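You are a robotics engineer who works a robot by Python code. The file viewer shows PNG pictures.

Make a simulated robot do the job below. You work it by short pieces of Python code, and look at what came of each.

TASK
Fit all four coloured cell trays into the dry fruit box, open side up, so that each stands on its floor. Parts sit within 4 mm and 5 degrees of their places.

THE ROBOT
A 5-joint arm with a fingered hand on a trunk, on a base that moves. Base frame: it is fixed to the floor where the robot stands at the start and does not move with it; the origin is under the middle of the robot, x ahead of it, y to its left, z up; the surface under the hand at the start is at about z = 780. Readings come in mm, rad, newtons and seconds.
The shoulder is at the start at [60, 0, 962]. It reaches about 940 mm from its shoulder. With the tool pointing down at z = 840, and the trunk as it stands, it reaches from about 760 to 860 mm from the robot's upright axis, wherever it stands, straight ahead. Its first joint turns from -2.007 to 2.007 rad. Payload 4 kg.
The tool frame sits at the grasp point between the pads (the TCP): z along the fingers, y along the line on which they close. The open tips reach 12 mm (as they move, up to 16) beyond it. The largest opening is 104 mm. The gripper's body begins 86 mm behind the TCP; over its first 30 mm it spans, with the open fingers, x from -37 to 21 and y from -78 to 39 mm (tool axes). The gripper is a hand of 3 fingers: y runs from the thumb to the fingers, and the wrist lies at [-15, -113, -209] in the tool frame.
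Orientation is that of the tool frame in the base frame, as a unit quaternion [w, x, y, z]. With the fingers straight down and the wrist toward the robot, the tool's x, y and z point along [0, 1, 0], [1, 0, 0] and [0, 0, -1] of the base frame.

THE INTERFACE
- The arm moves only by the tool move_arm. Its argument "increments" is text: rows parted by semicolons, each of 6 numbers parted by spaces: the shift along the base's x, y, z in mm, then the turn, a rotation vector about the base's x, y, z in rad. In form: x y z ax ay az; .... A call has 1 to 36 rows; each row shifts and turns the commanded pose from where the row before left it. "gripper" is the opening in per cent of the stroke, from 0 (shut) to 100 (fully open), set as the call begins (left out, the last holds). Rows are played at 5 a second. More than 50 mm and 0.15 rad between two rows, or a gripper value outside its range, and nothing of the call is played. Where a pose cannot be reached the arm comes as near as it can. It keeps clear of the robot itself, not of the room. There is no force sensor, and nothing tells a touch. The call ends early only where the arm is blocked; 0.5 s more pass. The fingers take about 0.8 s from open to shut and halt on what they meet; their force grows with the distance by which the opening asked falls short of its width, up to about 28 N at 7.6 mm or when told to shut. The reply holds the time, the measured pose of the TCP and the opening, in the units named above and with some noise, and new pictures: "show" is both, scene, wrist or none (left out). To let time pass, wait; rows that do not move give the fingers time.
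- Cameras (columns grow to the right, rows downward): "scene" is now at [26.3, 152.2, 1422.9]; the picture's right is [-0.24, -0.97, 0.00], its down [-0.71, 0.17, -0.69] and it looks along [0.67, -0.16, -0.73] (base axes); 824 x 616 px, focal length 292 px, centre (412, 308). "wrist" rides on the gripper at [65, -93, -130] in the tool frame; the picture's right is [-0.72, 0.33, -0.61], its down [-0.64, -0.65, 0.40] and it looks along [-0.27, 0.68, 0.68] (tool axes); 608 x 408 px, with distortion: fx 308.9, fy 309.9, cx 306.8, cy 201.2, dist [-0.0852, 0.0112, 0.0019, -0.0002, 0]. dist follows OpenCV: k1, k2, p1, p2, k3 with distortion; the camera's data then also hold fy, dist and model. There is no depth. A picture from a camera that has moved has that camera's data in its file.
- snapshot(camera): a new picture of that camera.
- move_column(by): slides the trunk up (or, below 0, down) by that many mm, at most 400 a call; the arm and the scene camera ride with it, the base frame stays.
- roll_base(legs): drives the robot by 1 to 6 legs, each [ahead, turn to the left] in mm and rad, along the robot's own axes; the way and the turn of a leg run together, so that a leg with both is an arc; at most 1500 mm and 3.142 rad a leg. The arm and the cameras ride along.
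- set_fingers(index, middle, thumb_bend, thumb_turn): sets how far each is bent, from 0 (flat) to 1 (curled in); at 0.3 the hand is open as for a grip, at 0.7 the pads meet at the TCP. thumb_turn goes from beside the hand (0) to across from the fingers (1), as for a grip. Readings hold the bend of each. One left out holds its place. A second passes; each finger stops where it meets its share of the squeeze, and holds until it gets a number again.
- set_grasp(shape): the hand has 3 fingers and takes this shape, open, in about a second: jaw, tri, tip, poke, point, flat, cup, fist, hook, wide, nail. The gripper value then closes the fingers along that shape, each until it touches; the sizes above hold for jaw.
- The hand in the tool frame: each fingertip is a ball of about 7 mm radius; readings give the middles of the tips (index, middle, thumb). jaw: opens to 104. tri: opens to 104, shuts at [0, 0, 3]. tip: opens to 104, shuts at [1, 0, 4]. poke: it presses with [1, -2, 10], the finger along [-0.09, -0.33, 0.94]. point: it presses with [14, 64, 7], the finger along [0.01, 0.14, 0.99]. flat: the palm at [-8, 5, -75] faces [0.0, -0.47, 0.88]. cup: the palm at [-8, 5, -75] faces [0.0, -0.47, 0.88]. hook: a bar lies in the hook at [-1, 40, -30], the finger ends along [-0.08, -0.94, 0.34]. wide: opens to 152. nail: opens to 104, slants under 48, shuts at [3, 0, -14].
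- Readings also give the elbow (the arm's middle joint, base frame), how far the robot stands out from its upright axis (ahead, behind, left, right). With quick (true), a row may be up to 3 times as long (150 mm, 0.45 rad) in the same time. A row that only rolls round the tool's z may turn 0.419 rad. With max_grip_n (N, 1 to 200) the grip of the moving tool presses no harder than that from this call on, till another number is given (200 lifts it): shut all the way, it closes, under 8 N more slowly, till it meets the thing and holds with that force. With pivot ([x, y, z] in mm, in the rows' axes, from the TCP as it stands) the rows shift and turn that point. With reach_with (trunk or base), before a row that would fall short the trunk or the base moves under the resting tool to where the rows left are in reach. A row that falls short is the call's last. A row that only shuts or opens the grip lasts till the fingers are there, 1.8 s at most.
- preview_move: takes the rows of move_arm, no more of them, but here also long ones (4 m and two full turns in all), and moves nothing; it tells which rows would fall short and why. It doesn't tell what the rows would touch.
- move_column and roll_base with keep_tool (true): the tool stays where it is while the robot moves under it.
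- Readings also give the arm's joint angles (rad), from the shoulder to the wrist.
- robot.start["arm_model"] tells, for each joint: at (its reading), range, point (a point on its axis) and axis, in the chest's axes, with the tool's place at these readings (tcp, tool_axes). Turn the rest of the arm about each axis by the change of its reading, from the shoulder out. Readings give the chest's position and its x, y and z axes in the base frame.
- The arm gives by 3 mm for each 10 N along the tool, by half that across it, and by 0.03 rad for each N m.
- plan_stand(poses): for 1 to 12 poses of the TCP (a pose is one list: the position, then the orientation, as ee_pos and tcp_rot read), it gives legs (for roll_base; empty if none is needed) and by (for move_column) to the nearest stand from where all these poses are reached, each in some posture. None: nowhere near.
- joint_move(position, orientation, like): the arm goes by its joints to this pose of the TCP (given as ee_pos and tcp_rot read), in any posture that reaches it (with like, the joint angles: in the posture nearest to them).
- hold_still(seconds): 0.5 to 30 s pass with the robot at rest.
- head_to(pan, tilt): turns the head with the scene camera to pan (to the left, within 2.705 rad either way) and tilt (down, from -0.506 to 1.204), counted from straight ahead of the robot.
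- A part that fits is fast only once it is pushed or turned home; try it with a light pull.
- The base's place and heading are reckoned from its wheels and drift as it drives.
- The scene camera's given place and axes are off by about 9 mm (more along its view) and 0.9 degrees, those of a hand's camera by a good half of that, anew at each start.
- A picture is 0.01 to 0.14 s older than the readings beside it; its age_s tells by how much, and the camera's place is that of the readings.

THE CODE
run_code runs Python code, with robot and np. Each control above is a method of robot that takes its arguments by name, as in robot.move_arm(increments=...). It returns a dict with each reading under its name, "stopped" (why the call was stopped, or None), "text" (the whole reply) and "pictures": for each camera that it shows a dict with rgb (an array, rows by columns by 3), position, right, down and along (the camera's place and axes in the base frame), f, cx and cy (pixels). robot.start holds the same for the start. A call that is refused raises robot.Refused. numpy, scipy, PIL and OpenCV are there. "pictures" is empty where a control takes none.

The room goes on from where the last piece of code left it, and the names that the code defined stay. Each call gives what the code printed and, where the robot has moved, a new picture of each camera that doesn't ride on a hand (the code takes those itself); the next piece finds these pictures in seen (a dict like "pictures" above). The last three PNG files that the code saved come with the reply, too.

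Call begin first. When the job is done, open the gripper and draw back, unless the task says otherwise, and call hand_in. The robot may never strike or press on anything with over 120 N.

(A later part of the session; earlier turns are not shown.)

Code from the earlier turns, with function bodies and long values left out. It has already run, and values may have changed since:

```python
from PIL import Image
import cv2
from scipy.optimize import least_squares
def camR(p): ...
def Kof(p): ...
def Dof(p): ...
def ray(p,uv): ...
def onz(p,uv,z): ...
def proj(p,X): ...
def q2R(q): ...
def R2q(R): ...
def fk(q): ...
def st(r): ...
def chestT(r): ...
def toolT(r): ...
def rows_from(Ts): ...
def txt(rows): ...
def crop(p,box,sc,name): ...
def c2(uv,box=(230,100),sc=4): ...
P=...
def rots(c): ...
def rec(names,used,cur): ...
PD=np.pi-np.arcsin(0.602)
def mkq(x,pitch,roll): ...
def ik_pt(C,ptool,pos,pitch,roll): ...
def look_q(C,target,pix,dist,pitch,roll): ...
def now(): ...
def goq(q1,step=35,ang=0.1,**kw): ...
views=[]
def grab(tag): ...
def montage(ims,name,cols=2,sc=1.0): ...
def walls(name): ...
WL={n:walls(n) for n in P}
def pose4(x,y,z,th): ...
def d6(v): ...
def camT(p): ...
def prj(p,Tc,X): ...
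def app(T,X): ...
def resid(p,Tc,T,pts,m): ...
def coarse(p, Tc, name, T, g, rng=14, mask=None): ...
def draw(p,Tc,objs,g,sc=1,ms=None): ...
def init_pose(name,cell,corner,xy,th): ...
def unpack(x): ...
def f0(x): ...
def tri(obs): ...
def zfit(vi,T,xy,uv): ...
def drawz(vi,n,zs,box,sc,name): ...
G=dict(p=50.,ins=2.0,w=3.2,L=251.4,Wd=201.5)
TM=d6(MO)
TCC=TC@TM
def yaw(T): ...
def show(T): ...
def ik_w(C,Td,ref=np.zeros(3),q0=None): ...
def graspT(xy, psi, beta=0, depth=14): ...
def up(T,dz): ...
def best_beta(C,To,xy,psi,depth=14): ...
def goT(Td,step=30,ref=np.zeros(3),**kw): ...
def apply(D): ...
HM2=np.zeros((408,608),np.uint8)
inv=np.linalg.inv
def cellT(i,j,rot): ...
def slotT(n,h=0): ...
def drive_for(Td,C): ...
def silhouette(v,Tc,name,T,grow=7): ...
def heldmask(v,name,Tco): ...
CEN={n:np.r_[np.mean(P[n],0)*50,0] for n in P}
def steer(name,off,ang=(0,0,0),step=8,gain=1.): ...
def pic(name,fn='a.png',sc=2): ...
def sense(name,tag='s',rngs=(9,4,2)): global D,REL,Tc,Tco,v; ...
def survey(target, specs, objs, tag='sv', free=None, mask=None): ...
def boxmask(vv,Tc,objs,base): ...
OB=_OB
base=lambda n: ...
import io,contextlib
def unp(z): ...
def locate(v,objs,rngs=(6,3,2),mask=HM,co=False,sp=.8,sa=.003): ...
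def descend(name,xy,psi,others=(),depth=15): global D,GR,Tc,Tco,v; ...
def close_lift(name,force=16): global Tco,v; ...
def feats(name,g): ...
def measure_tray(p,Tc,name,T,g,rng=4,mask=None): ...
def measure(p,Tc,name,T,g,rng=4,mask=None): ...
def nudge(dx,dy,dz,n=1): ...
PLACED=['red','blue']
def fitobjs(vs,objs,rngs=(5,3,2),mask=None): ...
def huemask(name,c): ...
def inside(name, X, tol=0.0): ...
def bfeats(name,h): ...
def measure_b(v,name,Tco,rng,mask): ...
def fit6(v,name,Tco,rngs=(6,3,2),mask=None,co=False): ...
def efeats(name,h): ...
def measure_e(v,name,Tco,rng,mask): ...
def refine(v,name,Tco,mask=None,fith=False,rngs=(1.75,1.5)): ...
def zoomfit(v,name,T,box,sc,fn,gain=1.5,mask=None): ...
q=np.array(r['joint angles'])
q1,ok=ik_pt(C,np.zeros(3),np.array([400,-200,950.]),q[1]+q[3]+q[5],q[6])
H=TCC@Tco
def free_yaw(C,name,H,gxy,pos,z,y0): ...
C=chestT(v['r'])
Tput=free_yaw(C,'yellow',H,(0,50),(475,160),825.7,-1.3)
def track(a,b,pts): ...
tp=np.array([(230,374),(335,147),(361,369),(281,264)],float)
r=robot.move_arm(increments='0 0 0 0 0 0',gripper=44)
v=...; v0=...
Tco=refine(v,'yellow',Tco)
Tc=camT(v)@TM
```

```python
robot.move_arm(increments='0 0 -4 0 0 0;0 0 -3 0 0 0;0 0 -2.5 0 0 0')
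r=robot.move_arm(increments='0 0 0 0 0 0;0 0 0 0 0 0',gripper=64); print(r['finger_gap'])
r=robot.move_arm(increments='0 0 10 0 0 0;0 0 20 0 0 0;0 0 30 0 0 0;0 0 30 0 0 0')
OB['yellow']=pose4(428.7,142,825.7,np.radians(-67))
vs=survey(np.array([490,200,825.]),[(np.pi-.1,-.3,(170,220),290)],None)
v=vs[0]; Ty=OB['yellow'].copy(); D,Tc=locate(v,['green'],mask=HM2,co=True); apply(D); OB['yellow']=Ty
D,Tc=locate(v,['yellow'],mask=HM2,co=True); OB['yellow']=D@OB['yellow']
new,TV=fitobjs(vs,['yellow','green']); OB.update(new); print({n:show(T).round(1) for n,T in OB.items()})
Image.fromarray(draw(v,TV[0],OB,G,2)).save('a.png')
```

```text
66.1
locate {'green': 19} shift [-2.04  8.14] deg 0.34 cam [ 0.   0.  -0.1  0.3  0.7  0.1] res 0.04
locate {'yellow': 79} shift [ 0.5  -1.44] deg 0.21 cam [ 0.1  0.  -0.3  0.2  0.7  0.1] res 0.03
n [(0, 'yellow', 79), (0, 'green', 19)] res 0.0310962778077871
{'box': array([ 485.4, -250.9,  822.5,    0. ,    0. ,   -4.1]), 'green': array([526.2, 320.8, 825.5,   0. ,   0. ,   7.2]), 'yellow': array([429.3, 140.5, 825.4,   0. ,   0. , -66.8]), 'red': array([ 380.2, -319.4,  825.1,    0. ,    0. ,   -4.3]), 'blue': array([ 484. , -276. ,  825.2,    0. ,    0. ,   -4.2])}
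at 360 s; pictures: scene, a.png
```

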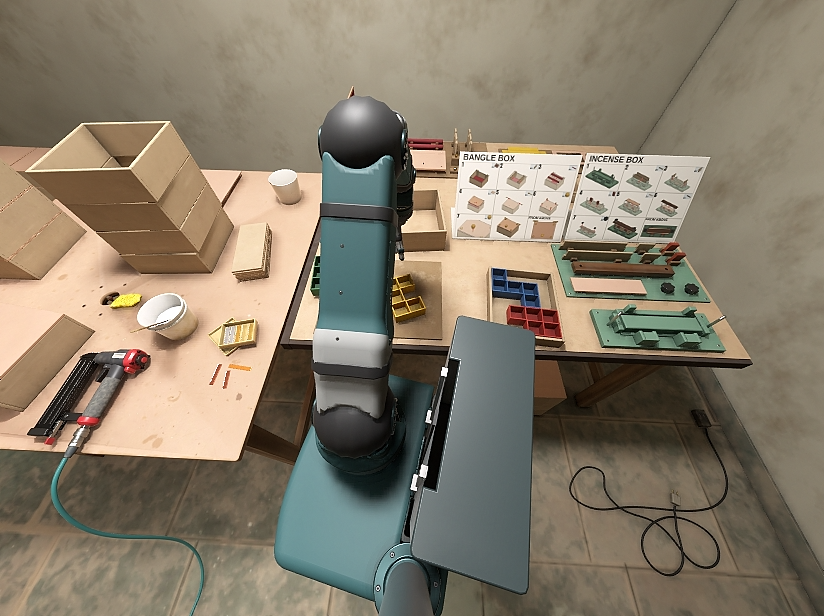

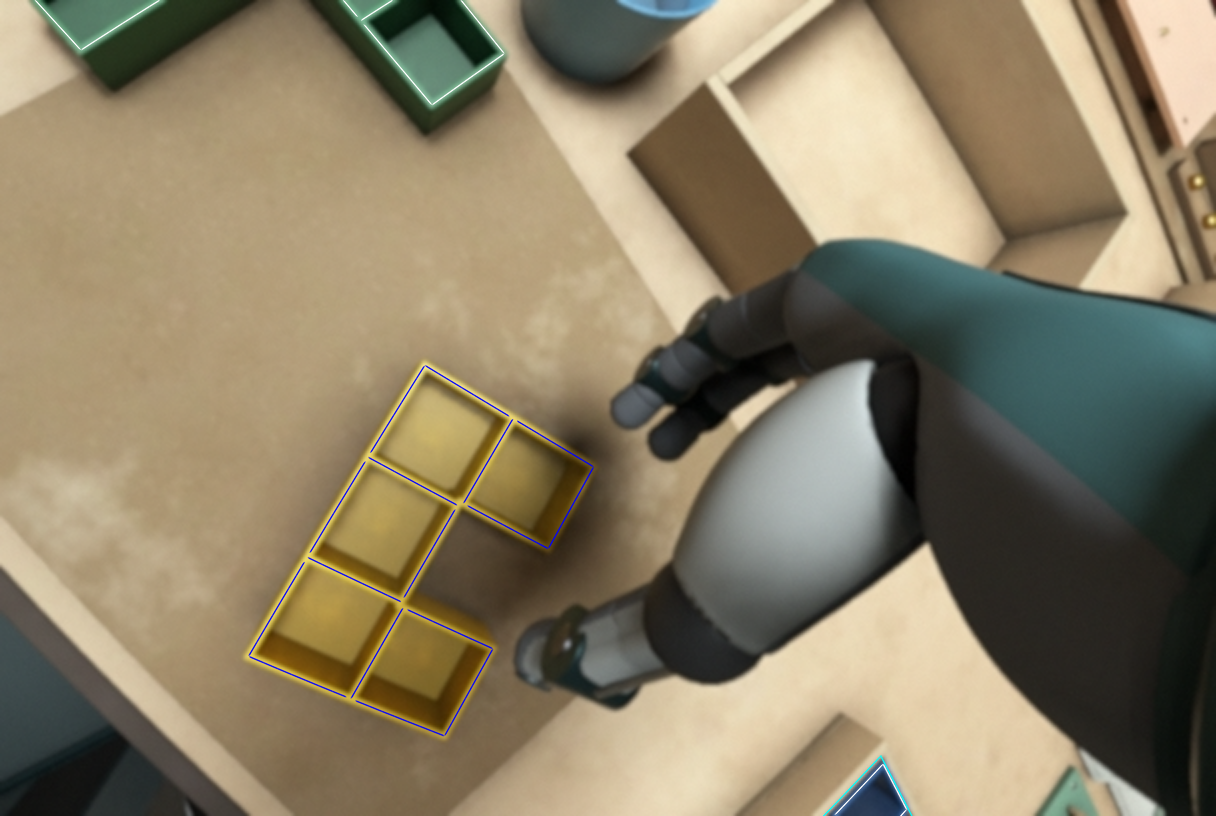

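```python
HM3=np.zeros((408,608),np.uint8)
cv2.fillPoly(HM3,[np.array([(310,200),(318,183),(342,165),(348,152),(385,138),(400,125),(420,117),(608,150),(608,408),(520,408),(470,330),(455,275),(400,312),(380,330),(365,342),(330,336),(290,336),(262,318),(262,295),(278,285),(322,281),(334,268),(340,245),(348,232),(330,228),(325,212)])],1)
HM3=cv2.dilate(HM3,np.ones((7,7),np.uint8))
r=now(); C=chestT(r)
GR=graspT((3,50),np.pi/2,np.radians(3),16)
d,sol,cp=drive_for(OB['yellow']@GR,C); print(d,sol,cp); print('place',drive_for(slotT('yellow',30)@GR,C))
q,ok=ik_pt(C,np.zeros(3),np.array([480,250,960.]),PD,0); r=goq(q,gripper=68)
r=robot.roll_base(legs=[[d,0]]); st(r); C=chestT(r)
b=best_beta(C,OB['yellow'],(3,50),np.pi/2,16); GR=graspT((3,50),np.pi/2,b,16); print(np.degrees(b))
r=goT(up(OB['yellow']@GR,80))
v=grab('pre'); D,Tc=locate(v,['yellow','green'],mask=HM2,co=True); apply(D)
descend('yellow',(3,50),np.pi/2,['green'],depth=16)
e=(inv(OB['yellow'])@Tc@inv(TCC))[:3,3]-GR[:3,3]; print(e)
```

```text
-290.68760476054143 (array([ 0.899,  0.921,  0.   ,  1.836,  0.   , -0.262,  0.087]), True, array([-0.,  0.])) [ -39.604 -179.448 1160.1  ]
place (np.float64(-363.010697616303), (array([ 1.376,  0.727,  0.   ,  2.194,  0.   , -0.427,  0.087]), True, array([-0., -0.])), array([ -53.786, -250.368, 1160.1  ]))
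{'time': 364.6, 'stopped': None, 'ee_pos': [421.7, -37.6, 958.9], 'tcp_rot': [0.003, 0.647, 0.762, 0.001], 'finger_gap': 70.8, 'joint angles': [1.22, 0.347, 0.0, 2.325, 0.0, -0.182, -0.003], 'robot x, y, heading': [-39.8, -183.4, 1.376], 'chest position': [-42.1, -186.3, 1161.3]}
3.337853439796731
locate {'yellow': 42, 'green': 54} shift [-3.14 -2.99] deg 0.09 cam [-0.2  0.1  0.2 -0.1  0.2 -0.2] res 0.06
beta 3.14091695397109
locate {'yellow': 29, 'green': 19} shift [-0.36  0.9 ] deg -0.01 cam [ 0.2 -0.1 -0.2 -2.   0.4 -1.9] res 0.06
tool in tray [  -0.54    51.22    23.957  179.798   -3.139 -179.903] [  1.994  50.    -12.44  180.     -3.141 180.   ]
locate {'yellow': 26, 'green': 12} shift [0.25 0.11] deg -0.05 cam [-0.7  0.5  1.1 -1.4 -0.8 -0.5] res 0.08
tool in tray [  0.804  49.612 -11.293 179.937  -3.393 179.696] [  1.994  50.    -12.44  180.     -3.141 180.   ]
fit6 yellow 26 18 res 0.21 move [ 0.04  0.03 -0.03  0.08 -0.05 -0.01] sd [0.05 0.07 0.12 0.11 0.1  0.05]
[-1.189 -0.388  1.146]
at 374 s; pictures: scene, m.png
```

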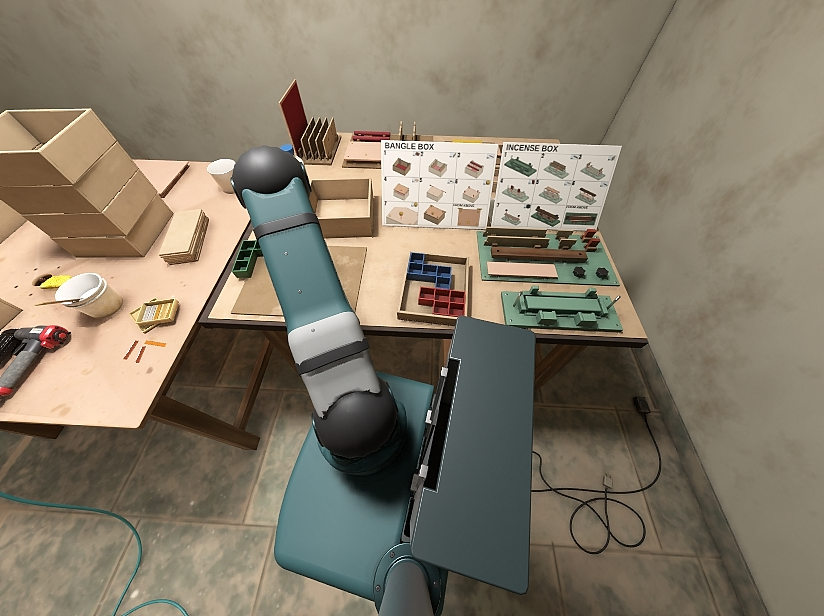

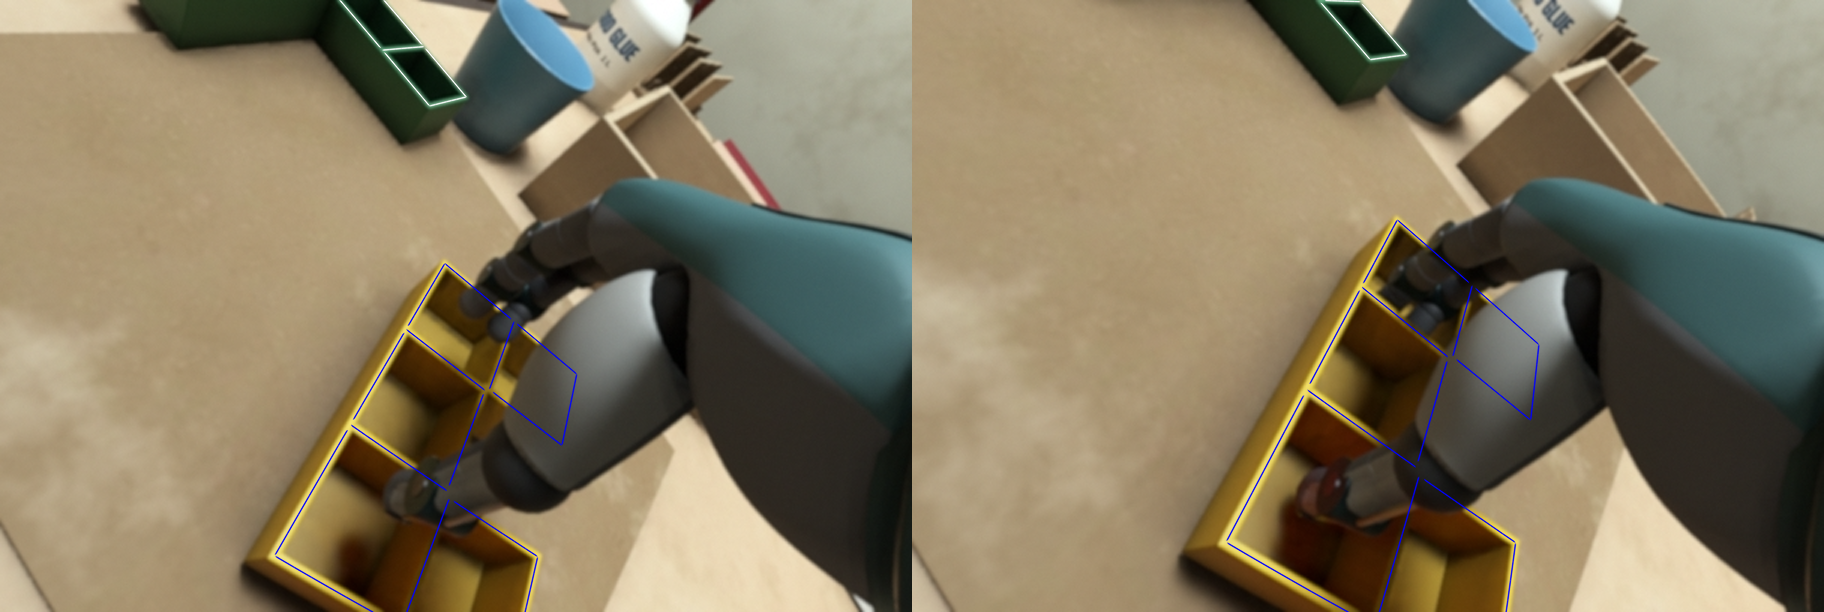

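```python
dd=OB['yellow'][:3,:3]@np.array([1.5,0,-1.2]); robot.move_arm(increments=txt([np.r_[dd,0,0,0]]))
HM2o=HM2; HM2=HM3
v=grab('pre'); Tco=fit6(v,'yellow',Tco,mask=HM2o)
close_lift('yellow',force=20)
Tco=refine(v,'yellow',Tco)
r=robot.move_arm(increments='0 0 25 0 0 0;0 0 25 0 0 0;0 0 25 0 0 0')
v=grab('lift'); Tco=fit6(v,'yellow',Tco); Tco=refine(v,'yellow',Tco); H=TCC@Tco; print(show(camT(v)@TM@Tco))
C=chestT(v['r']); d,sol,cp=drive_for(slotT('yellow',35)@inv(H),C); print(d,sol,cp)
```

```text
fit6 yellow 26 19 res 0.23 move [-1.89  0.59  1.22  0.    0.06  0.07] sd [0.05 0.07 0.12 0.11 0.1  0.05]
46.8 [0.53, 0.53, 0.53, 1.0] [[6.3, 29.2, 3.7], [-11.5, 30.0, 4.2], [0.6, -32.4, 3.2]]
fit6 yellow 26 18 res 0.27 move [-0.04 -2.32  0.21  0.04  0.01 -0.03] sd [0.05 0.07 0.12 0.11 0.11 0.05]
tray in world [423.995 136.644 826.271   0.157  -0.093 -66.712]
fit6 yellow 26 18 res 0.3 move [ 0.41  0.03 -0.51  0.06  1.28  0.04] sd [0.06 0.07 0.13 0.11 0.11 0.05]
tray in world [426.786 136.2   854.353   0.183   1.207 -66.705]
44.7 [[6.3, 29.2, 3.7], [-11.5, 30.0, 4.2], [0.6, -32.4, 3.2]]
refine 81 26 res 0.47 move [ 0.    0.01 -0.02 -0.04 -0.03 -0.03 -0.  ] sd [0.05 0.07 0.13 0.11 0.09 0.05 0.01]
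fit6 yellow 26 18 res 0.37 move [ 0.06  0.06 -0.16  0.15  0.14  0.07] sd [0.06 0.08 0.14 0.12 0.12 0.05]
refine 84 26 res 0.67 move [-0.03 -0.03  0.09 -0.09  0.01 -0.05 -0.  ] sd [0.06 0.08 0.15 0.11 0.1  0.05 0.01]
[427.1   137.239 928.327   0.266   1.358 -66.792]
-53.60764640351014 (array([ 1.41 ,  0.711,  0.   ,  2.207,  0.   , -0.421,  0.057]), True, array([-0.,  0.])) [ -51.723 -238.027 1161.2  ]
at 381 s; pictures: scene, m2.png
```

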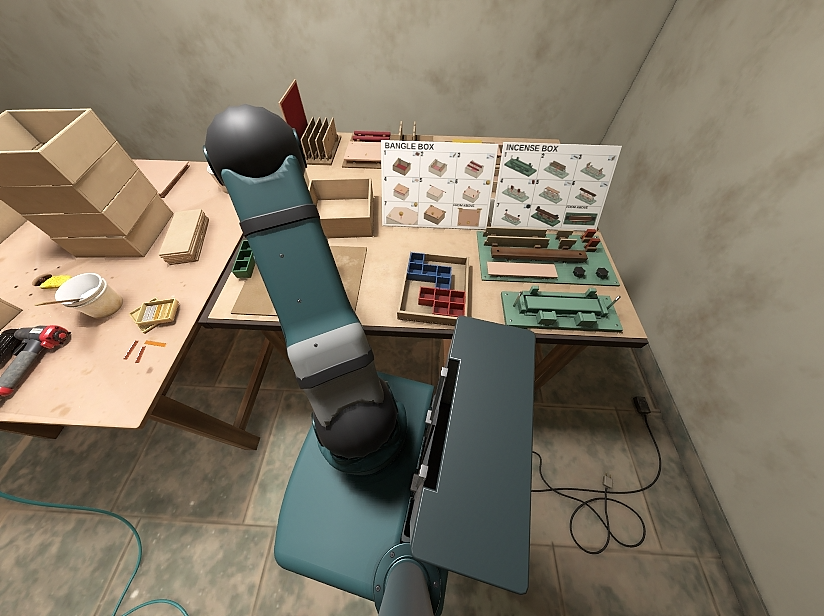

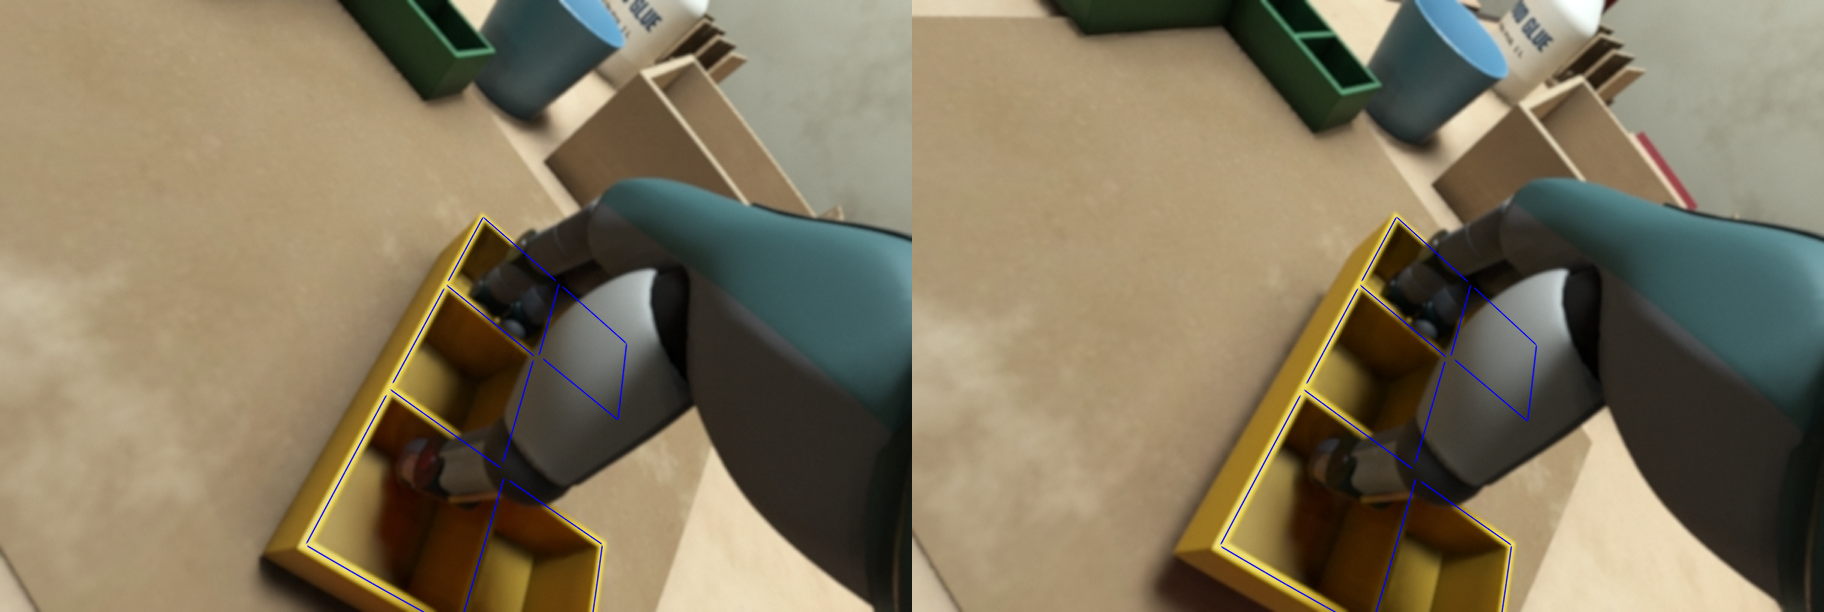

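```python
r=robot.roll_base(legs=[[d,0]]); st(r)
Td=slotT('yellow',65)@inv(H); Td[1,3]-=45; r=goT(Td,step=20)
sense('yellow',rngs=(12,5,2)); im1=pic('yellow',None,1.5); apply(D); D=np.eye(4)
sense('yellow'); steer('yellow',(0,0,48),step=6); sense('yellow'); montage([im1,pic('yellow',None,1.5)],'m.png')
```

```text
{'time': 382.3, 'stopped': None, 'ee_pos': [464.3, 102.2, 917.1], 'tcp_rot': [-0.022, 0.551, 0.834, 0.015], 'finger_gap': 44.6, 'joint angles': [0.904, 0.667, 0.0, 1.911, 0.0, -0.086, 0.091], 'robot x, y, heading': [-56.6, -236.8, 1.384], 'chest position': [-51.8, -237.8, 1160.1]}
fit6 yellow 23 18 res 0.4 move [ 0.   -0.44  0.38 -0.12 -0.09 -0.47] sd [0.06 0.08 0.13 0.1  0.15 0.06]
locate {'box': 17, 'red': 0, 'blue': 24} shift [ 1.88 -0.58] deg 0.34 cam [ 0.1 -0.1 -0.1 -0.2  0.4 -0.4] res 0.07
>> t 387.7 off(box axes) [  1.83 -42.65  66.24] deg [-3.74  0.6  -0.66] tcp [438.9, -220.5, 878.9] gap 44.6
fit6 yellow 23 18 res 0.39 move [ 0.   -0.01  0.   -0.01  0.01 -0.01] sd [0.05 0.08 0.13 0.1  0.15 0.05]
locate {'box': 17, 'red': 0, 'blue': 24} shift [ 0.06 -0.09] deg 0.0 cam [ 0.  -0.  -0.1 -0.1  0.8 -0.5] res 0.06
>> t 388.2 off(box axes) [  1.81 -42.68  66.19] deg [-3.75  0.59 -0.66] tcp [438.9, -220.5, 878.9] gap 44.6
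steer d [  0.38  41.63 -17.26] left tilt [-0.82  0.03]
fit6 yellow 25 18 res 0.26 move [ 0.05  0.28 -0.05  0.15  0.24  0.9 ] sd [0.05 0.07 0.12 0.11 0.1  0.05]
locate {'box': 17, 'red': 11, 'blue': 8} shift [-0.65  0.22] deg -0.29 cam [-0.9  0.5  1.3 -0.7  1.4 -1.6] res 0.17
>> t 390.7 off(box axes) [ 0.38 -1.29 48.21] deg [-0.46 -0.5   0.74] tcp [439.1, -179.7, 860.9] gap 44.8
at 391 s; pictures: scene, m.png
```

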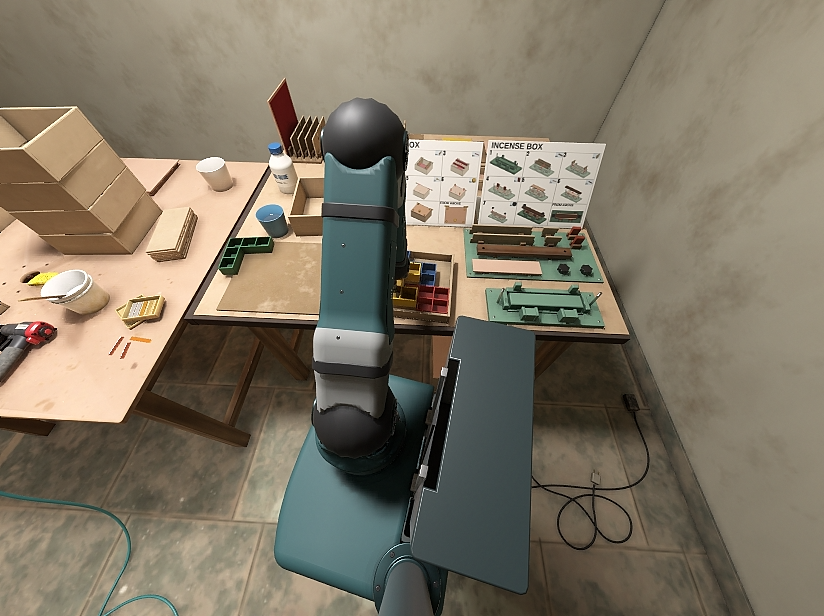

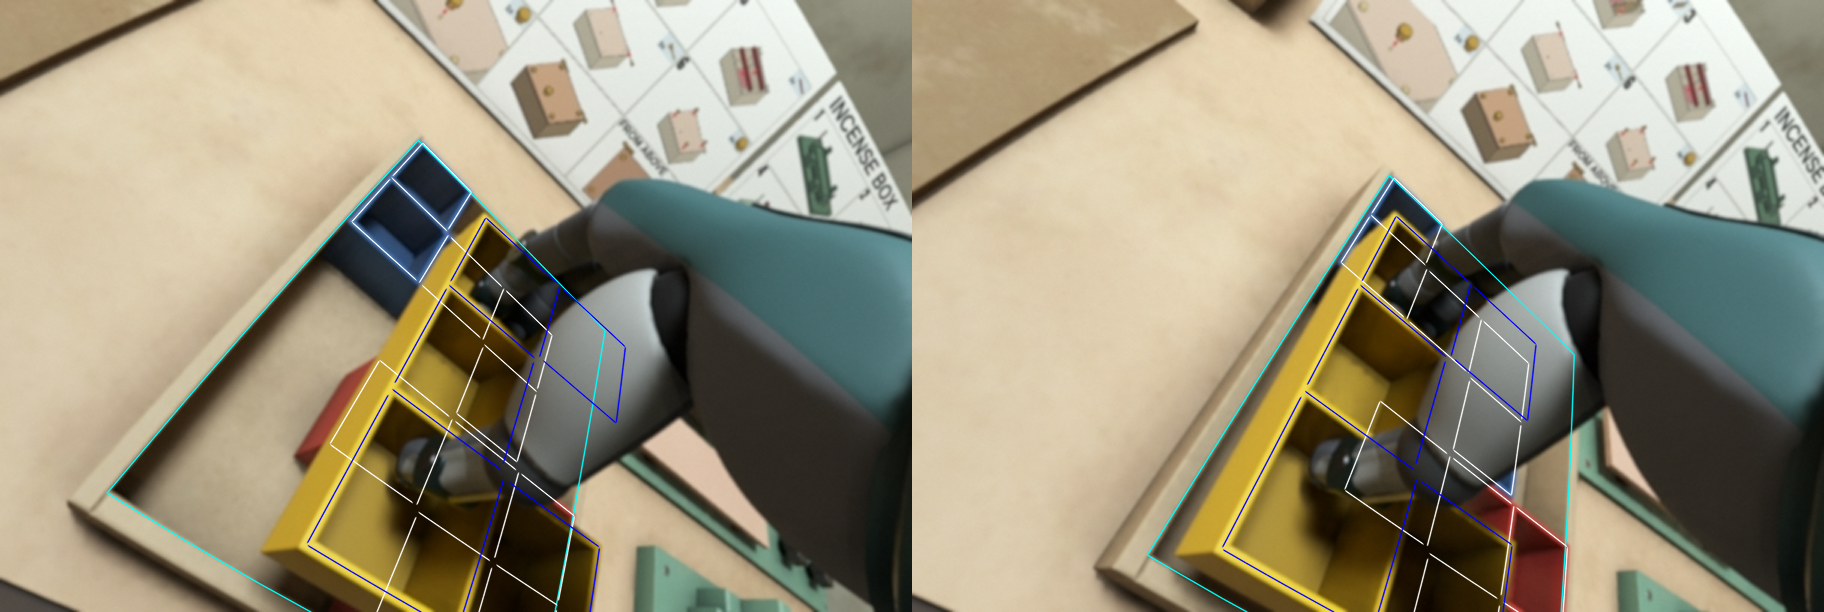

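```python
mk=heldmask(v,'yellow',Tco)
for n in ['box']+PLACED:
    m=measure(v,Tc,n,D@OB[n],G,rng=2,mask=mk if n!='box' else boxmask(v,Tc,{k:D@OB[k] for k in PLACED},mk)); print(n,np.c_[m[:,0],resid(v,Tc,D@OB[n],feats(n,G)[0],m)].round(2).tolist())
def outline(name,z=0):
    pts=[]
    for m,d,outer in WL[name]:
        if outer:
            t=np.array([-d[1],d[0]])
            for s in np.linspace(-24.5,24.5,9): pts.append(np.r_[m*50-d*.5+t*s,z])
    return np.array(pts)
def sdist(name,X):
    # signed distance (xy) of local points to a tray's outline
    d=np.full(len(X),1e9)
    for i,j in P[name]:
        q=np.abs(X[:,:2]-[i*50,j*50])-25; d=np.minimum(d,np.linalg.norm(np.maximum(q,0),axis=1)+np.minimum(q.max(1),0))
    return d+.5
def clear(name,T,Dm,detail=False):
    X=app(T,outline(name,-G['h'])); b=app(inv(Dm@OB['box']),X); out={'far':(126-b[:,0]).min(),'near':(126+b[:,0]).min(),'left':(101-b[:,1]).min(),'right':(101+b[:,1]).min()}
    Tb=T@pose4(0,0,-G['h'],0)
    for n in PLACED:
        Y=app(Dm@OB[n],outline(n)); Y[:,2]=X[:,2].mean()
        out[n]=min(sdist(n,app(inv(Dm@OB[n]),X)).min(),sdist(name,app(inv(Tb),Y)).min())
    return {k:round(float(a),2) for k,a in out.items() if a<10} if detail else min(out.values())
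def best_off(name):
    best=(-9,)
    for dx in np.arange(-1.2,1.21,.15):
        for dy in np.arange(-1.2,1.21,.15):
            for a in (-.3,-.15,0,.15):
                A=pose4(*CEN[name],0); T=slotT(name)@A@pose4(0,0,0,np.radians(a))@inv(A); T[:3,3]+=OB['box'][:3,:3]@[dx,dy,0]
                c=np.array(list(clear(name,T,np.eye(4),True).values())); s_=-np.log(np.exp(-c*4).sum())/4
                if s_>best[0]: best=(s_,dx,dy,a,c)
    return best
print(best_off('yellow')); print(clear('yellow',Tc@Tco,D,True))
im=pic('yellow',None,5); Image.fromarray(im).crop((500,1450,1300,2040)).save('a.png')
```

```text
box [[43.0, 0.46], [44.0, 0.58], [45.0, 0.66], [46.0, 0.73], [47.0, 1.14], [55.0, 0.25], [56.0, 0.32], [57.0, 0.24], [58.0, 0.46], [80.0, 1.32], [96.0, -0.5], [104.0, 0.34], [105.0, 0.38], [106.0, 0.28], [107.0, 0.3], [108.0, 0.22], [109.0, 0.21], [110.0, 0.15], [111.0, 0.12]]
red [[50.0, -0.11], [60.0, -0.1], [61.0, -0.1], [62.0, -0.12], [63.0, -0.14], [64.0, -0.15], [65.0, 0.17], [71.0, -0.01], [72.0, 0.02], [73.0, -0.08], [74.0, -0.12]]
blue [[30.0, 0.1], [51.0, -0.08], [52.0, 0.02], [53.0, 0.01], [55.0, 0.28], [56.0, 0.29], [57.0, 0.29], [58.0, 0.29], [59.0, 0.32]]
(np.float64(0.7507247193125854), np.float64(0.44999999999999907), np.float64(-6.661338147750939e-16), 0, array([1.95, 1.5 , 0.89, 1.  ]))
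{'near': 1.32, 'left': 1.83, 'red': -0.49, 'blue': 0.15}
at 391 s; pictures: a.png
```

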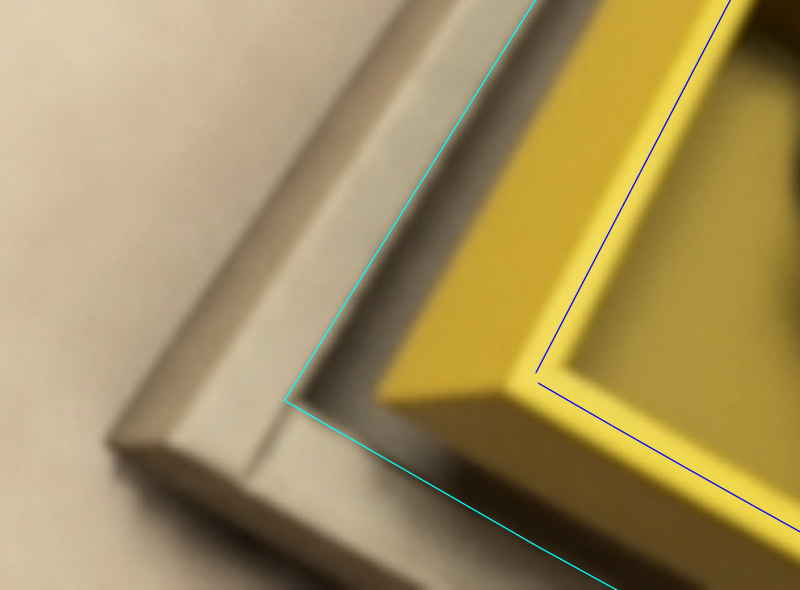

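```python
def qsense(name):
    with contextlib.redirect_stdout(io.StringIO()): sense(name,rngs=(5,2))
    c=clear(name,Tc@Tco,D,True); print('t',v['r']['time'],'off',REL[:3].round(2),'deg',REL[3:].round(2),'clr',c,'z',v['r']['ee_pos'][2]); return min(c.values())
def qsteer(*a,**k):
    with contextlib.redirect_stdout(io.StringIO()): return steer(*a,**k)
def align(name,tx,ty,h,ta=0,n=8,need=.35):
    for k in range(n):
        c=qsense(name)
        if c>need and abs(REL[2]-h)<1.3: return True
        if abs(REL[5]-ta)>.3 or abs(REL[4])>.8: qsteer(name,(tx,ty,h),ang=(REL[3],REL[4]*.3,ta+(REL[5]-ta)*.2),step=3)
        else: nudge((tx-REL[0])*.85,(ty-REL[1])*.85,h-REL[2],max(1,int(abs(h-REL[2])/3)))
    return False
apply(D); D=np.eye(4)
ok=align('yellow',.45,0,38)
if ok:
    nudge(0,0,-6,2); qsense('yellow')
pic('yellow');
```

```text
t 391.2 off [-0.   -1.22 48.28] deg [-0.49 -0.6   0.82] clr {'near': 0.88, 'left': 1.65, 'red': -0.44, 'blue': 0.26} z 860.9
t 393.0 off [ 0.48  3.1  40.89] deg [ 2.86 -0.64  0.36] clr {'near': 1.7, 'left': -1.99, 'red': 0.52, 'blue': 0.62} z 850.6
t 394.1 off [-2.18  3.15 38.96] deg [ 5.18  1.25 -0.12] clr {'near': -0.82, 'left': -1.55, 'red': -1.77, 'blue': 3.65} z 848.2
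t 395.4 off [-2.05  4.1  43.22] deg [ 5.08  0.56 -0.34] clr {'near': -0.89, 'left': -2.82, 'red': -1.76, 'blue': 3.38} z 848.0
t 396.7 off [ 1.39 -3.62 30.61] deg [ 3.74 -1.48  0.23] clr {'near': 2.7, 'left': 4.98, 'red': -2.27, 'blue': -2.45} z 842.0
t 398.2 off [ 3.34 -2.77 37.66] deg [ 2.9  -1.    0.55] clr {'near': 4.41, 'left': 3.64, 'red': -2.47, 'blue': -2.36} z 850.8
t 399.2 off [-4.33 -2.01 33.53] deg [ 0.53 -0.25  1.59] clr {'near': -4.04, 'left': 1.46, 'red': -3.55, 'blue': -0.09} z 849.3
t 400.6 off [ 3.07  4.9  41.73] deg [-0.43  1.3  -1.89] clr {'near': 2.84, 'left': -5.83, 'red': -1.12, 'blue': -2.7} z 854.2
at 402 s; pictures: scene, a.png
```

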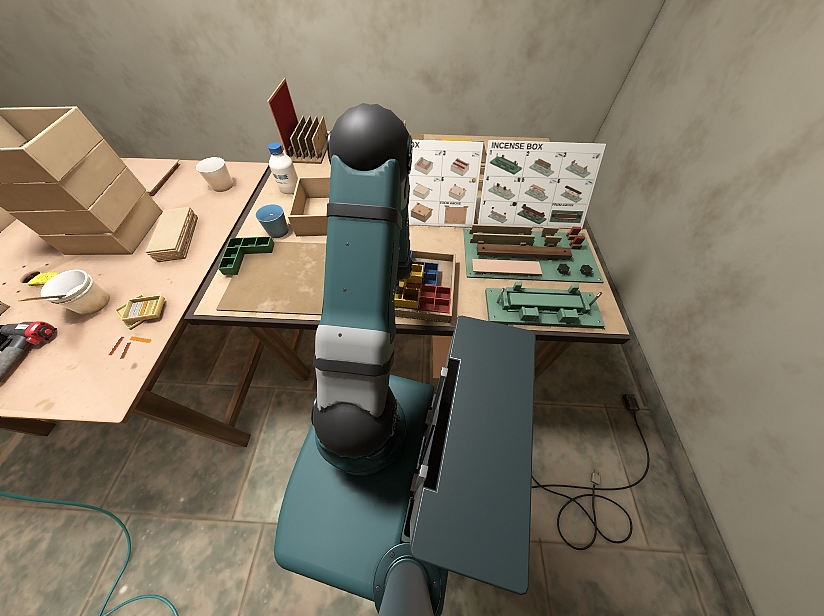

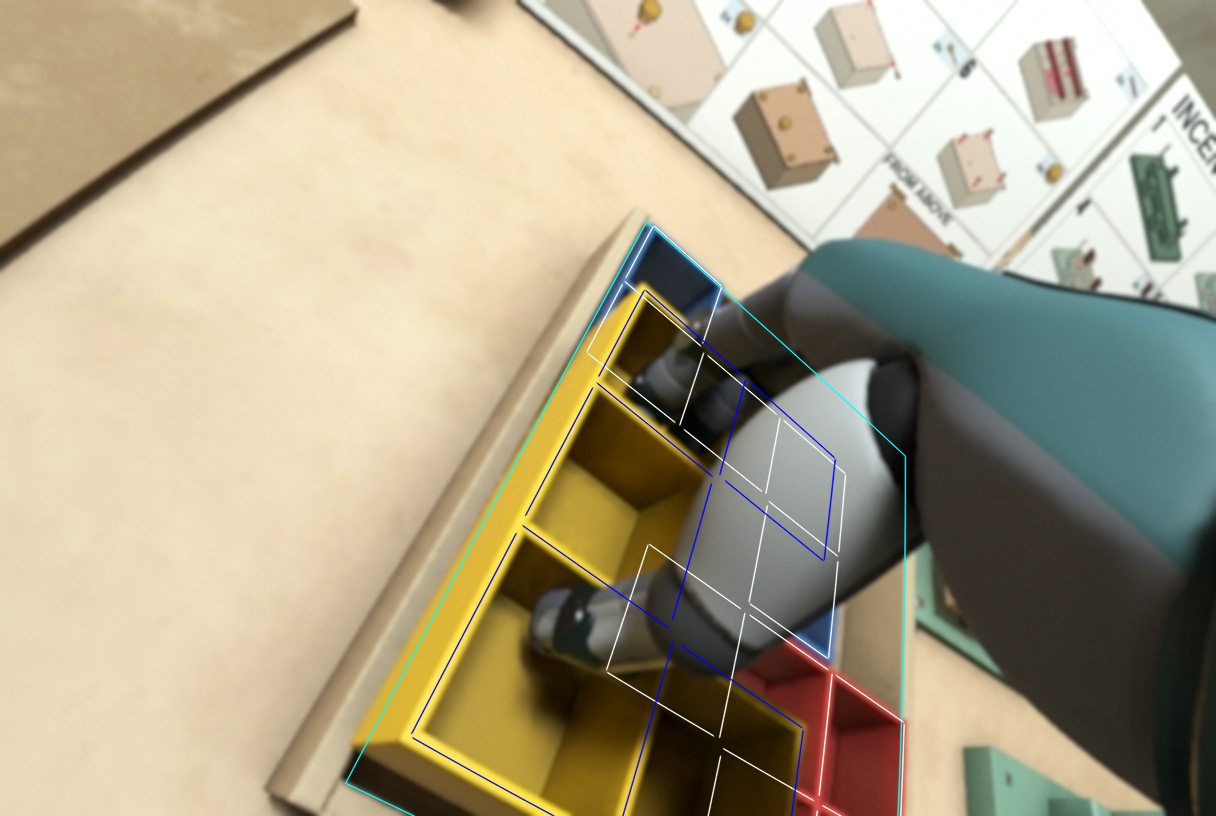

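```python
robot.move_arm(increments='0 0 4 0 0 0;0 0 4 0 0 0')
Tsave=Tco.copy(); ims=[]
T_=Tco
for vv in views[-9:]:
    T_=fit6(vv,'yellow',T_,rngs=(7,3,2)); D_,Tc_=locate(vv,['box']+PLACED,mask=heldmask(vv,'yellow',T_),rngs=(12,5,2))
    print(vv['r']['ee_pos'],show(inv(D_@slotT('yellow'))@Tc_@T_))
    ims.append(draw(vv,Tc_,{**{n:D_@OB[n] for n in ['box']+PLACED},'yellow':Tc_@T_},G,2)[180:,200:950])
montage(ims[:6],'m.png',3,.85)
```

```text
fit6 yellow 25 18 res 0.26 move [-0.07  0.65 -0.35 -0.26  1.03 -0.09] sd [0.05 0.07 0.12 0.11 0.1  0.05]
locate {'box': 17, 'red': 11, 'blue': 9} shift [ 0.53 -0.22] deg -0.1 cam [-0.9  0.5  1.4  0.1  2.7 -1.3] res 0.12
[439.1, -179.7, 860.9] [ 1.665 -0.682 47.566  0.583 -0.495  0.824]
fit6 yellow 24 18 res 0.35 move [-0.   -0.    0.01  0.01  0.01 -0.  ] sd [0.07 0.08 0.17 0.21 0.1  0.08]
locate {'box': 18, 'red': 11, 'blue': 9} shift [ 0.   -0.04] deg 0.0 cam [-0.9  0.5  1.2 -0.8  1.4 -1.7] res 0.22
[439.1, -179.8, 860.9] [ 1.634 -0.182 47.646  0.512 -0.469  0.744]
fit6 yellow 23 18 res 0.29 move [-1.63 -0.67  2.89  0.41  2.94  0.11] sd [0.09 0.08 0.25 0.16 0.12 0.06]
locate {'box': 12, 'red': 16, 'blue': 6} shift [0.73 0.34] deg -0.19 cam [-0.7  0.4  1.   1.4  3.2 -0.3] res 0.11
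[440.1, -178.3, 850.6] [-0.922 -0.677 41.442  0.829  2.94   0.502]
fit6 yellow 22 16 res 0.3 move [-1.31 -1.17  0.7  -1.62  2.52 -0.6 ] sd [0.09 0.1  0.21 0.2  0.12 0.08]
locate {'box': 13, 'red': 15, 'blue': 10} shift [ 1.65 -0.64] deg -0.16 cam [-0.9  0.5  1.6  0.8  4.4 -0.9] res 0.13
[439.8, -181.1, 848.2] [ 0.087 -1.332 41.7   -1.258  5.177 -0.175]
fit6 yellow 17 15 res 0.57 move [-1.71 -0.71  3.9   0.12 -0.01 -0.16] sd [0.19 0.13 0.34 0.24 0.2  0.1 ]
locate {'box': 12, 'red': 13, 'blue': 8} shift [ 1.15 -0.98] deg -0.28 cam [-0.5  0.3  0.6  1.9  4.  -0.1] res 0.14
[442.1, -182.9, 848.0] [-1.158 -1.549 45.428 -0.584  5.089 -0.386]
fit6 yellow 21 15 res 0.6 move [ 2.06 -0.3  -2.81  1.05 -0.92 -0.07] sd [0.18 0.13 0.33 0.23 0.2  0.09]
locate {'box': 12, 'red': 16, 'blue': 7} shift [ 3.42 -6.57] deg -0.58 cam [-1.3  0.6  2.3  0.8  9.  -1.2] res 0.2
[445.0, -187.3, 842.0] [ 0.199 -2.24  34.065  1.22   3.572  0.137]
fit6 yellow 24 18 res 0.41 move [ 0.52  1.34 -1.02  0.82 -1.54  0.85] sd [0.1  0.08 0.23 0.17 0.13 0.07]
locate {'box': 12, 'red': 16, 'blue': 10} shift [ 2.84 -6.35] deg -0.55 cam [-1.   0.5  1.7  1.2  4.  -0.5] res 0.17
[445.2, -183.9, 850.8] [-1.063 -0.388 40.276  0.799  2.346  0.714]
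fit6 yellow 26 16 res 0.59 move [ 1.69  0.28 -3.01 -1.29 -2.3  -0.29] sd [0.08 0.09 0.16 0.12 0.16 0.07]
locate {'box': 12, 'red': 16, 'blue': 10} shift [ 3.66 -7.36] deg -0.53 cam [-0.8  0.5  1.3  1.2  8.6 -0.8] res 0.2
[442.4, -182.4, 849.3] [-2.016 -2.432 37.599 -1.018  0.521 -0.004]
fit6 yellow 24 17 res 0.26 move [ 0.52  0.53 -0.22  0.77 -1.71  0.25] sd [0.06 0.07 0.14 0.1  0.13 0.05]
locate {'box': 14, 'red': 14, 'blue': 12} shift [ 2.35 -5.46] deg -0.21 cam [-0.4  0.3  0.6 -0.2  4.1 -1.9] res 0.15
[447.1, -180.4, 854.2] [-3.753  4.078 41.296 -0.937 -0.191 -1.343]
at 403 s; pictures: scene, m.png
```

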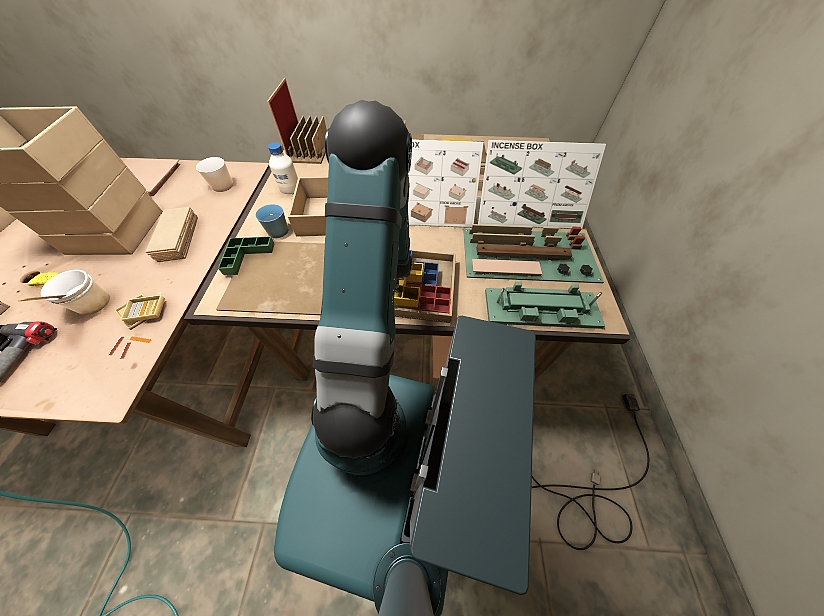

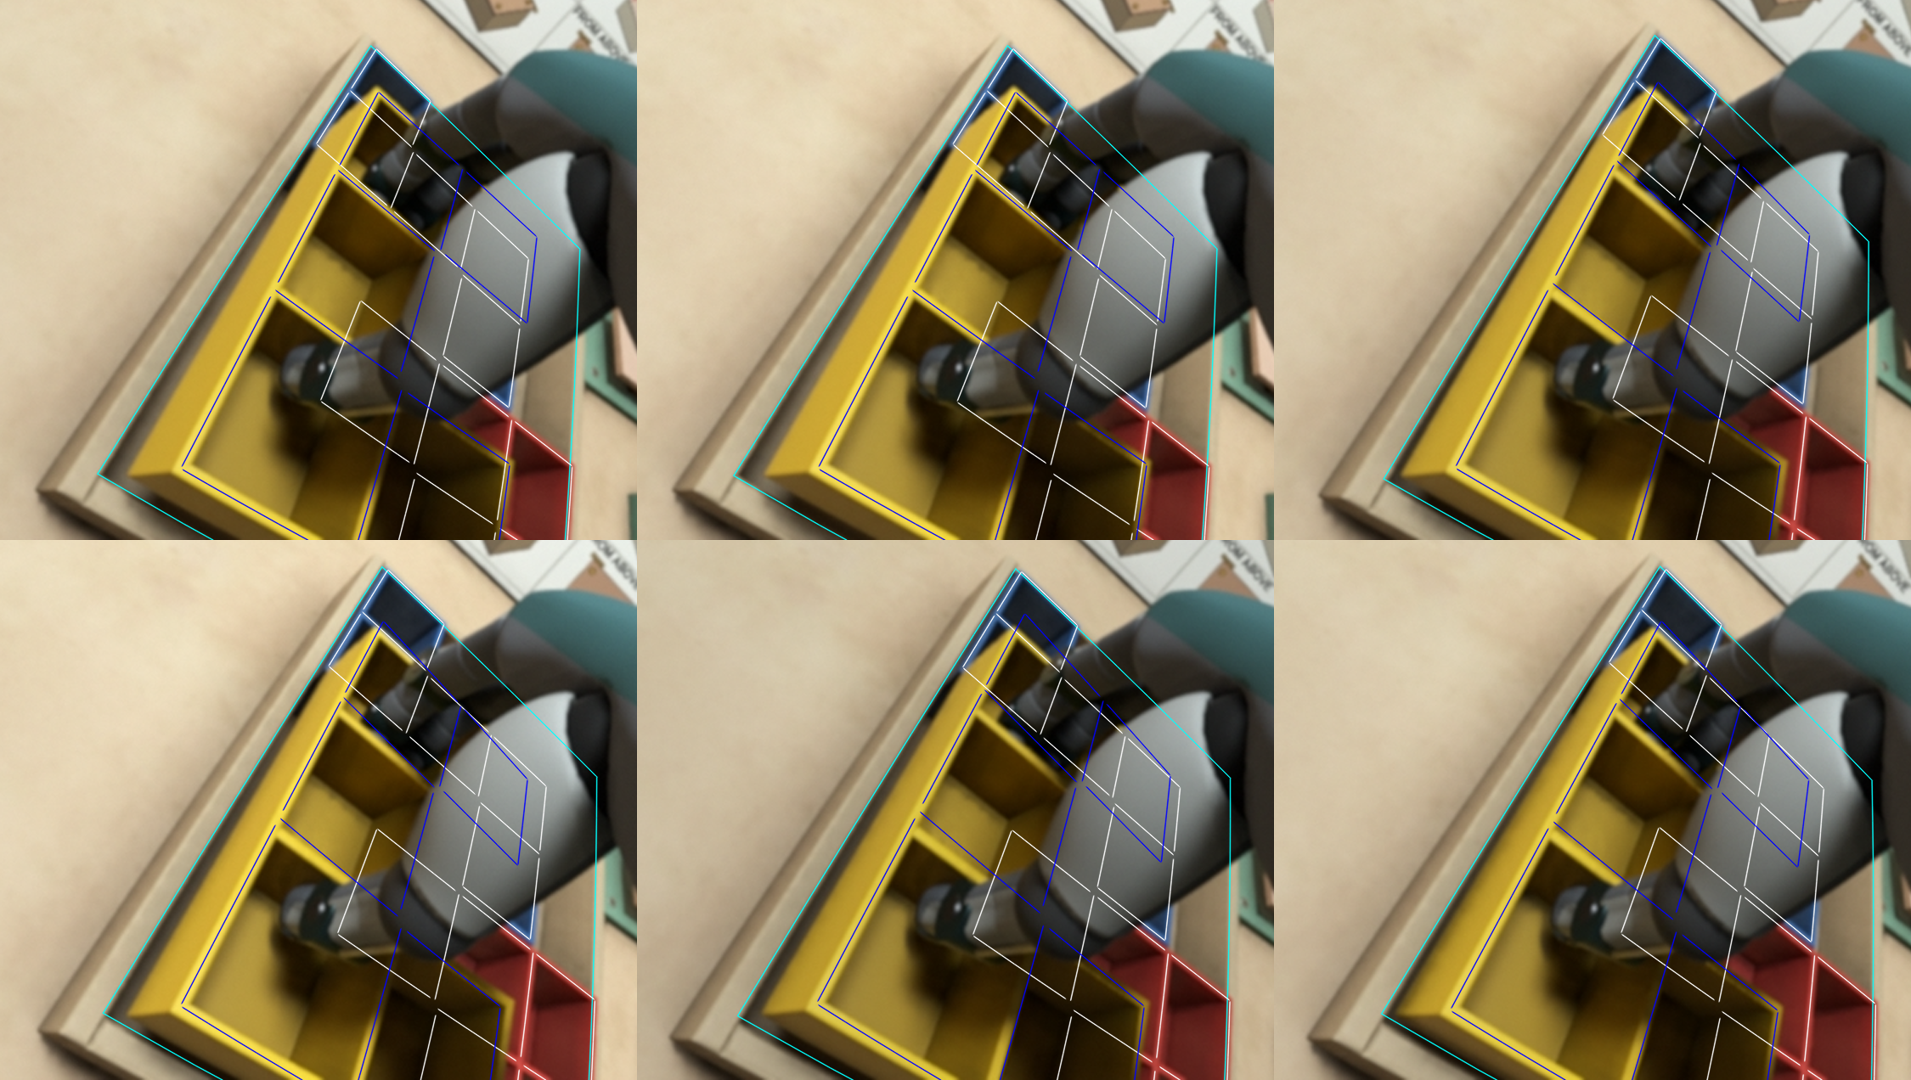

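```python
def fit_rim(v,name,Tco,rngs,mask):
    I=np.eye(4); F=feats(name,G)[0]; A=pose4(*CEN[name],0); Ai=inv(A); z=np.zeros(6); TT=lambda z:Tco@A@d6(z)@Ai
    for rg in rngs:
        m=measure(v,I,name,TT(z),G,rng=rg,mask=mask)
        s=least_squares(lambda z:np.r_[resid(v,I,TT(z),F,m)/(.2 if rg<=3 else .5),z[:3]/1.5,z[3:]/.02],z,loss='cauchy' if rg<=3 else 'soft_l1',x_scale='jac'); z=s.x
    rr=resid(v,I,TT(z),F,m); sd=np.sqrt(np.diag(inv(s.jac.T@s.jac)))
    return TT(z),int((np.abs(rr)<.4).sum()),len(m),z,sd
def fit6(v,name,Tco,rngs=(6,3,2),mask=None,co=False):
    mask=HM2 if mask is None else mask
    best=None
    for rg in ((2.5,2),(5,3,2),(9,4,2)):
        T,ni,n,z,sd=fit_rim(v,name,Tco,rg,mask)
        if best is None or ni>best[1]: best=(T,ni,n,z,sd)
    T,ni,n,z,sd=best
    global FITQ; FITQ=(ni,n)
    print('fit6',name,'inl',ni,'of',n,'move',np.r_[z[:3],np.degrees(z[3:])].round(2),'sd',np.r_[sd[:3],np.degrees(sd[3:])].round(2))
    return T
T_=inv(TCC)@H; ims=[]
for vv in views[-9:]:
    T_=fit6(vv,'yellow',T_); 
    with contextlib.redirect_stdout(io.StringIO()): D_,Tc_=locate(vv,['box']+PLACED,mask=heldmask(vv,'yellow',T_),rngs=(12,5,2))
    print('   ',vv['r']['ee_pos'],show(inv(D_@slotT('yellow'))@Tc_@T_))
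    ims.append(draw(vv,Tc_,{**{n:D_@OB[n] for n in ['box']+PLACED},'yellow':Tc_@T_},G,2)[180:,200:950])
montage(ims[3:],'m.png',3,.85)
```

```text
fit6 yellow inl 24 of 24 move [ 0.06 -0.33  0.25 -0.36  0.27  0.3 ] sd [0.07 0.08 0.17 0.2  0.12 0.07]
    [439.1, -179.7, 860.9] [ 1.546 -0.79  47.849  0.202 -0.379  0.694]
fit6 yellow inl 24 of 24 move [-0.   -0.03 -0.01 -0.05  0.03 -0.02] sd [0.08 0.08 0.17 0.19 0.12 0.07]
    [439.1, -179.8, 860.9] [ 1.483 -0.275 47.968  0.055 -0.345  0.586]
fit6 yellow inl 24 of 24 move [ 0.01  0.03 -0.06  0.04  0.05  0.03] sd [0.08 0.08 0.17 0.2  0.12 0.07]
    [440.1, -178.3, 850.6] [ 0.45   0.126 38.182 -0.163  0.149  0.207]
fit6 yellow inl 24 of 24 move [-0.29 -0.05  0.2   0.04 -0.41  0.03] sd [0.08 0.08 0.17 0.2  0.12 0.07]
    [439.8, -181.1, 848.2] [ 2.755  0.176 35.397 -0.432 -0.489  0.203]
fit6 yellow inl 23 of 23 move [-0.26 -0.17 -0.08 -0.1   0.55 -0.28] sd [0.08 0.09 0.17 0.2  0.12 0.07]
    [442.1, -182.9, 848.0] [ 2.669  0.359 35.188  0.105 -0.032 -0.102]
fit6 yellow inl 24 of 24 move [ 0.42 -1.06 -0.08  0.79  1.01 -0.23] sd [0.08 0.1  0.13 0.14 0.13 0.06]
    [445.0, -187.3, 842.0] [ 2.595 -0.782 27.987  1.606  0.457  0.173]
fit6 yellow inl 24 of 24 move [ 0.03  0.51  0.23 -0.51 -1.73  0.44] sd [0.08 0.08 0.17 0.2  0.12 0.07]
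    [445.2, -183.9, 850.8] [ 0.643  0.202 36.786 -0.241 -0.935  0.437]
fit6 yellow inl 26 of 26 move [-0.01  0.06  0.14  0.17  0.    0.12] sd [0.07 0.09 0.12 0.12 0.15 0.06]
    [442.4, -182.4, 849.3] [-1.556 -2.168 36.459 -0.52  -0.548  0.115]
fit6 yellow inl 23 of 23 move [ 0.07 -0.03 -0.2  -0.32  0.03 -0.  ] sd [0.07 0.08 0.17 0.2  0.13 0.07]
    [447.1, -180.4, 854.2] [-3.967  3.915 41.719 -1.506  0.452 -1.507]
at 403 s; pictures: m.png
```

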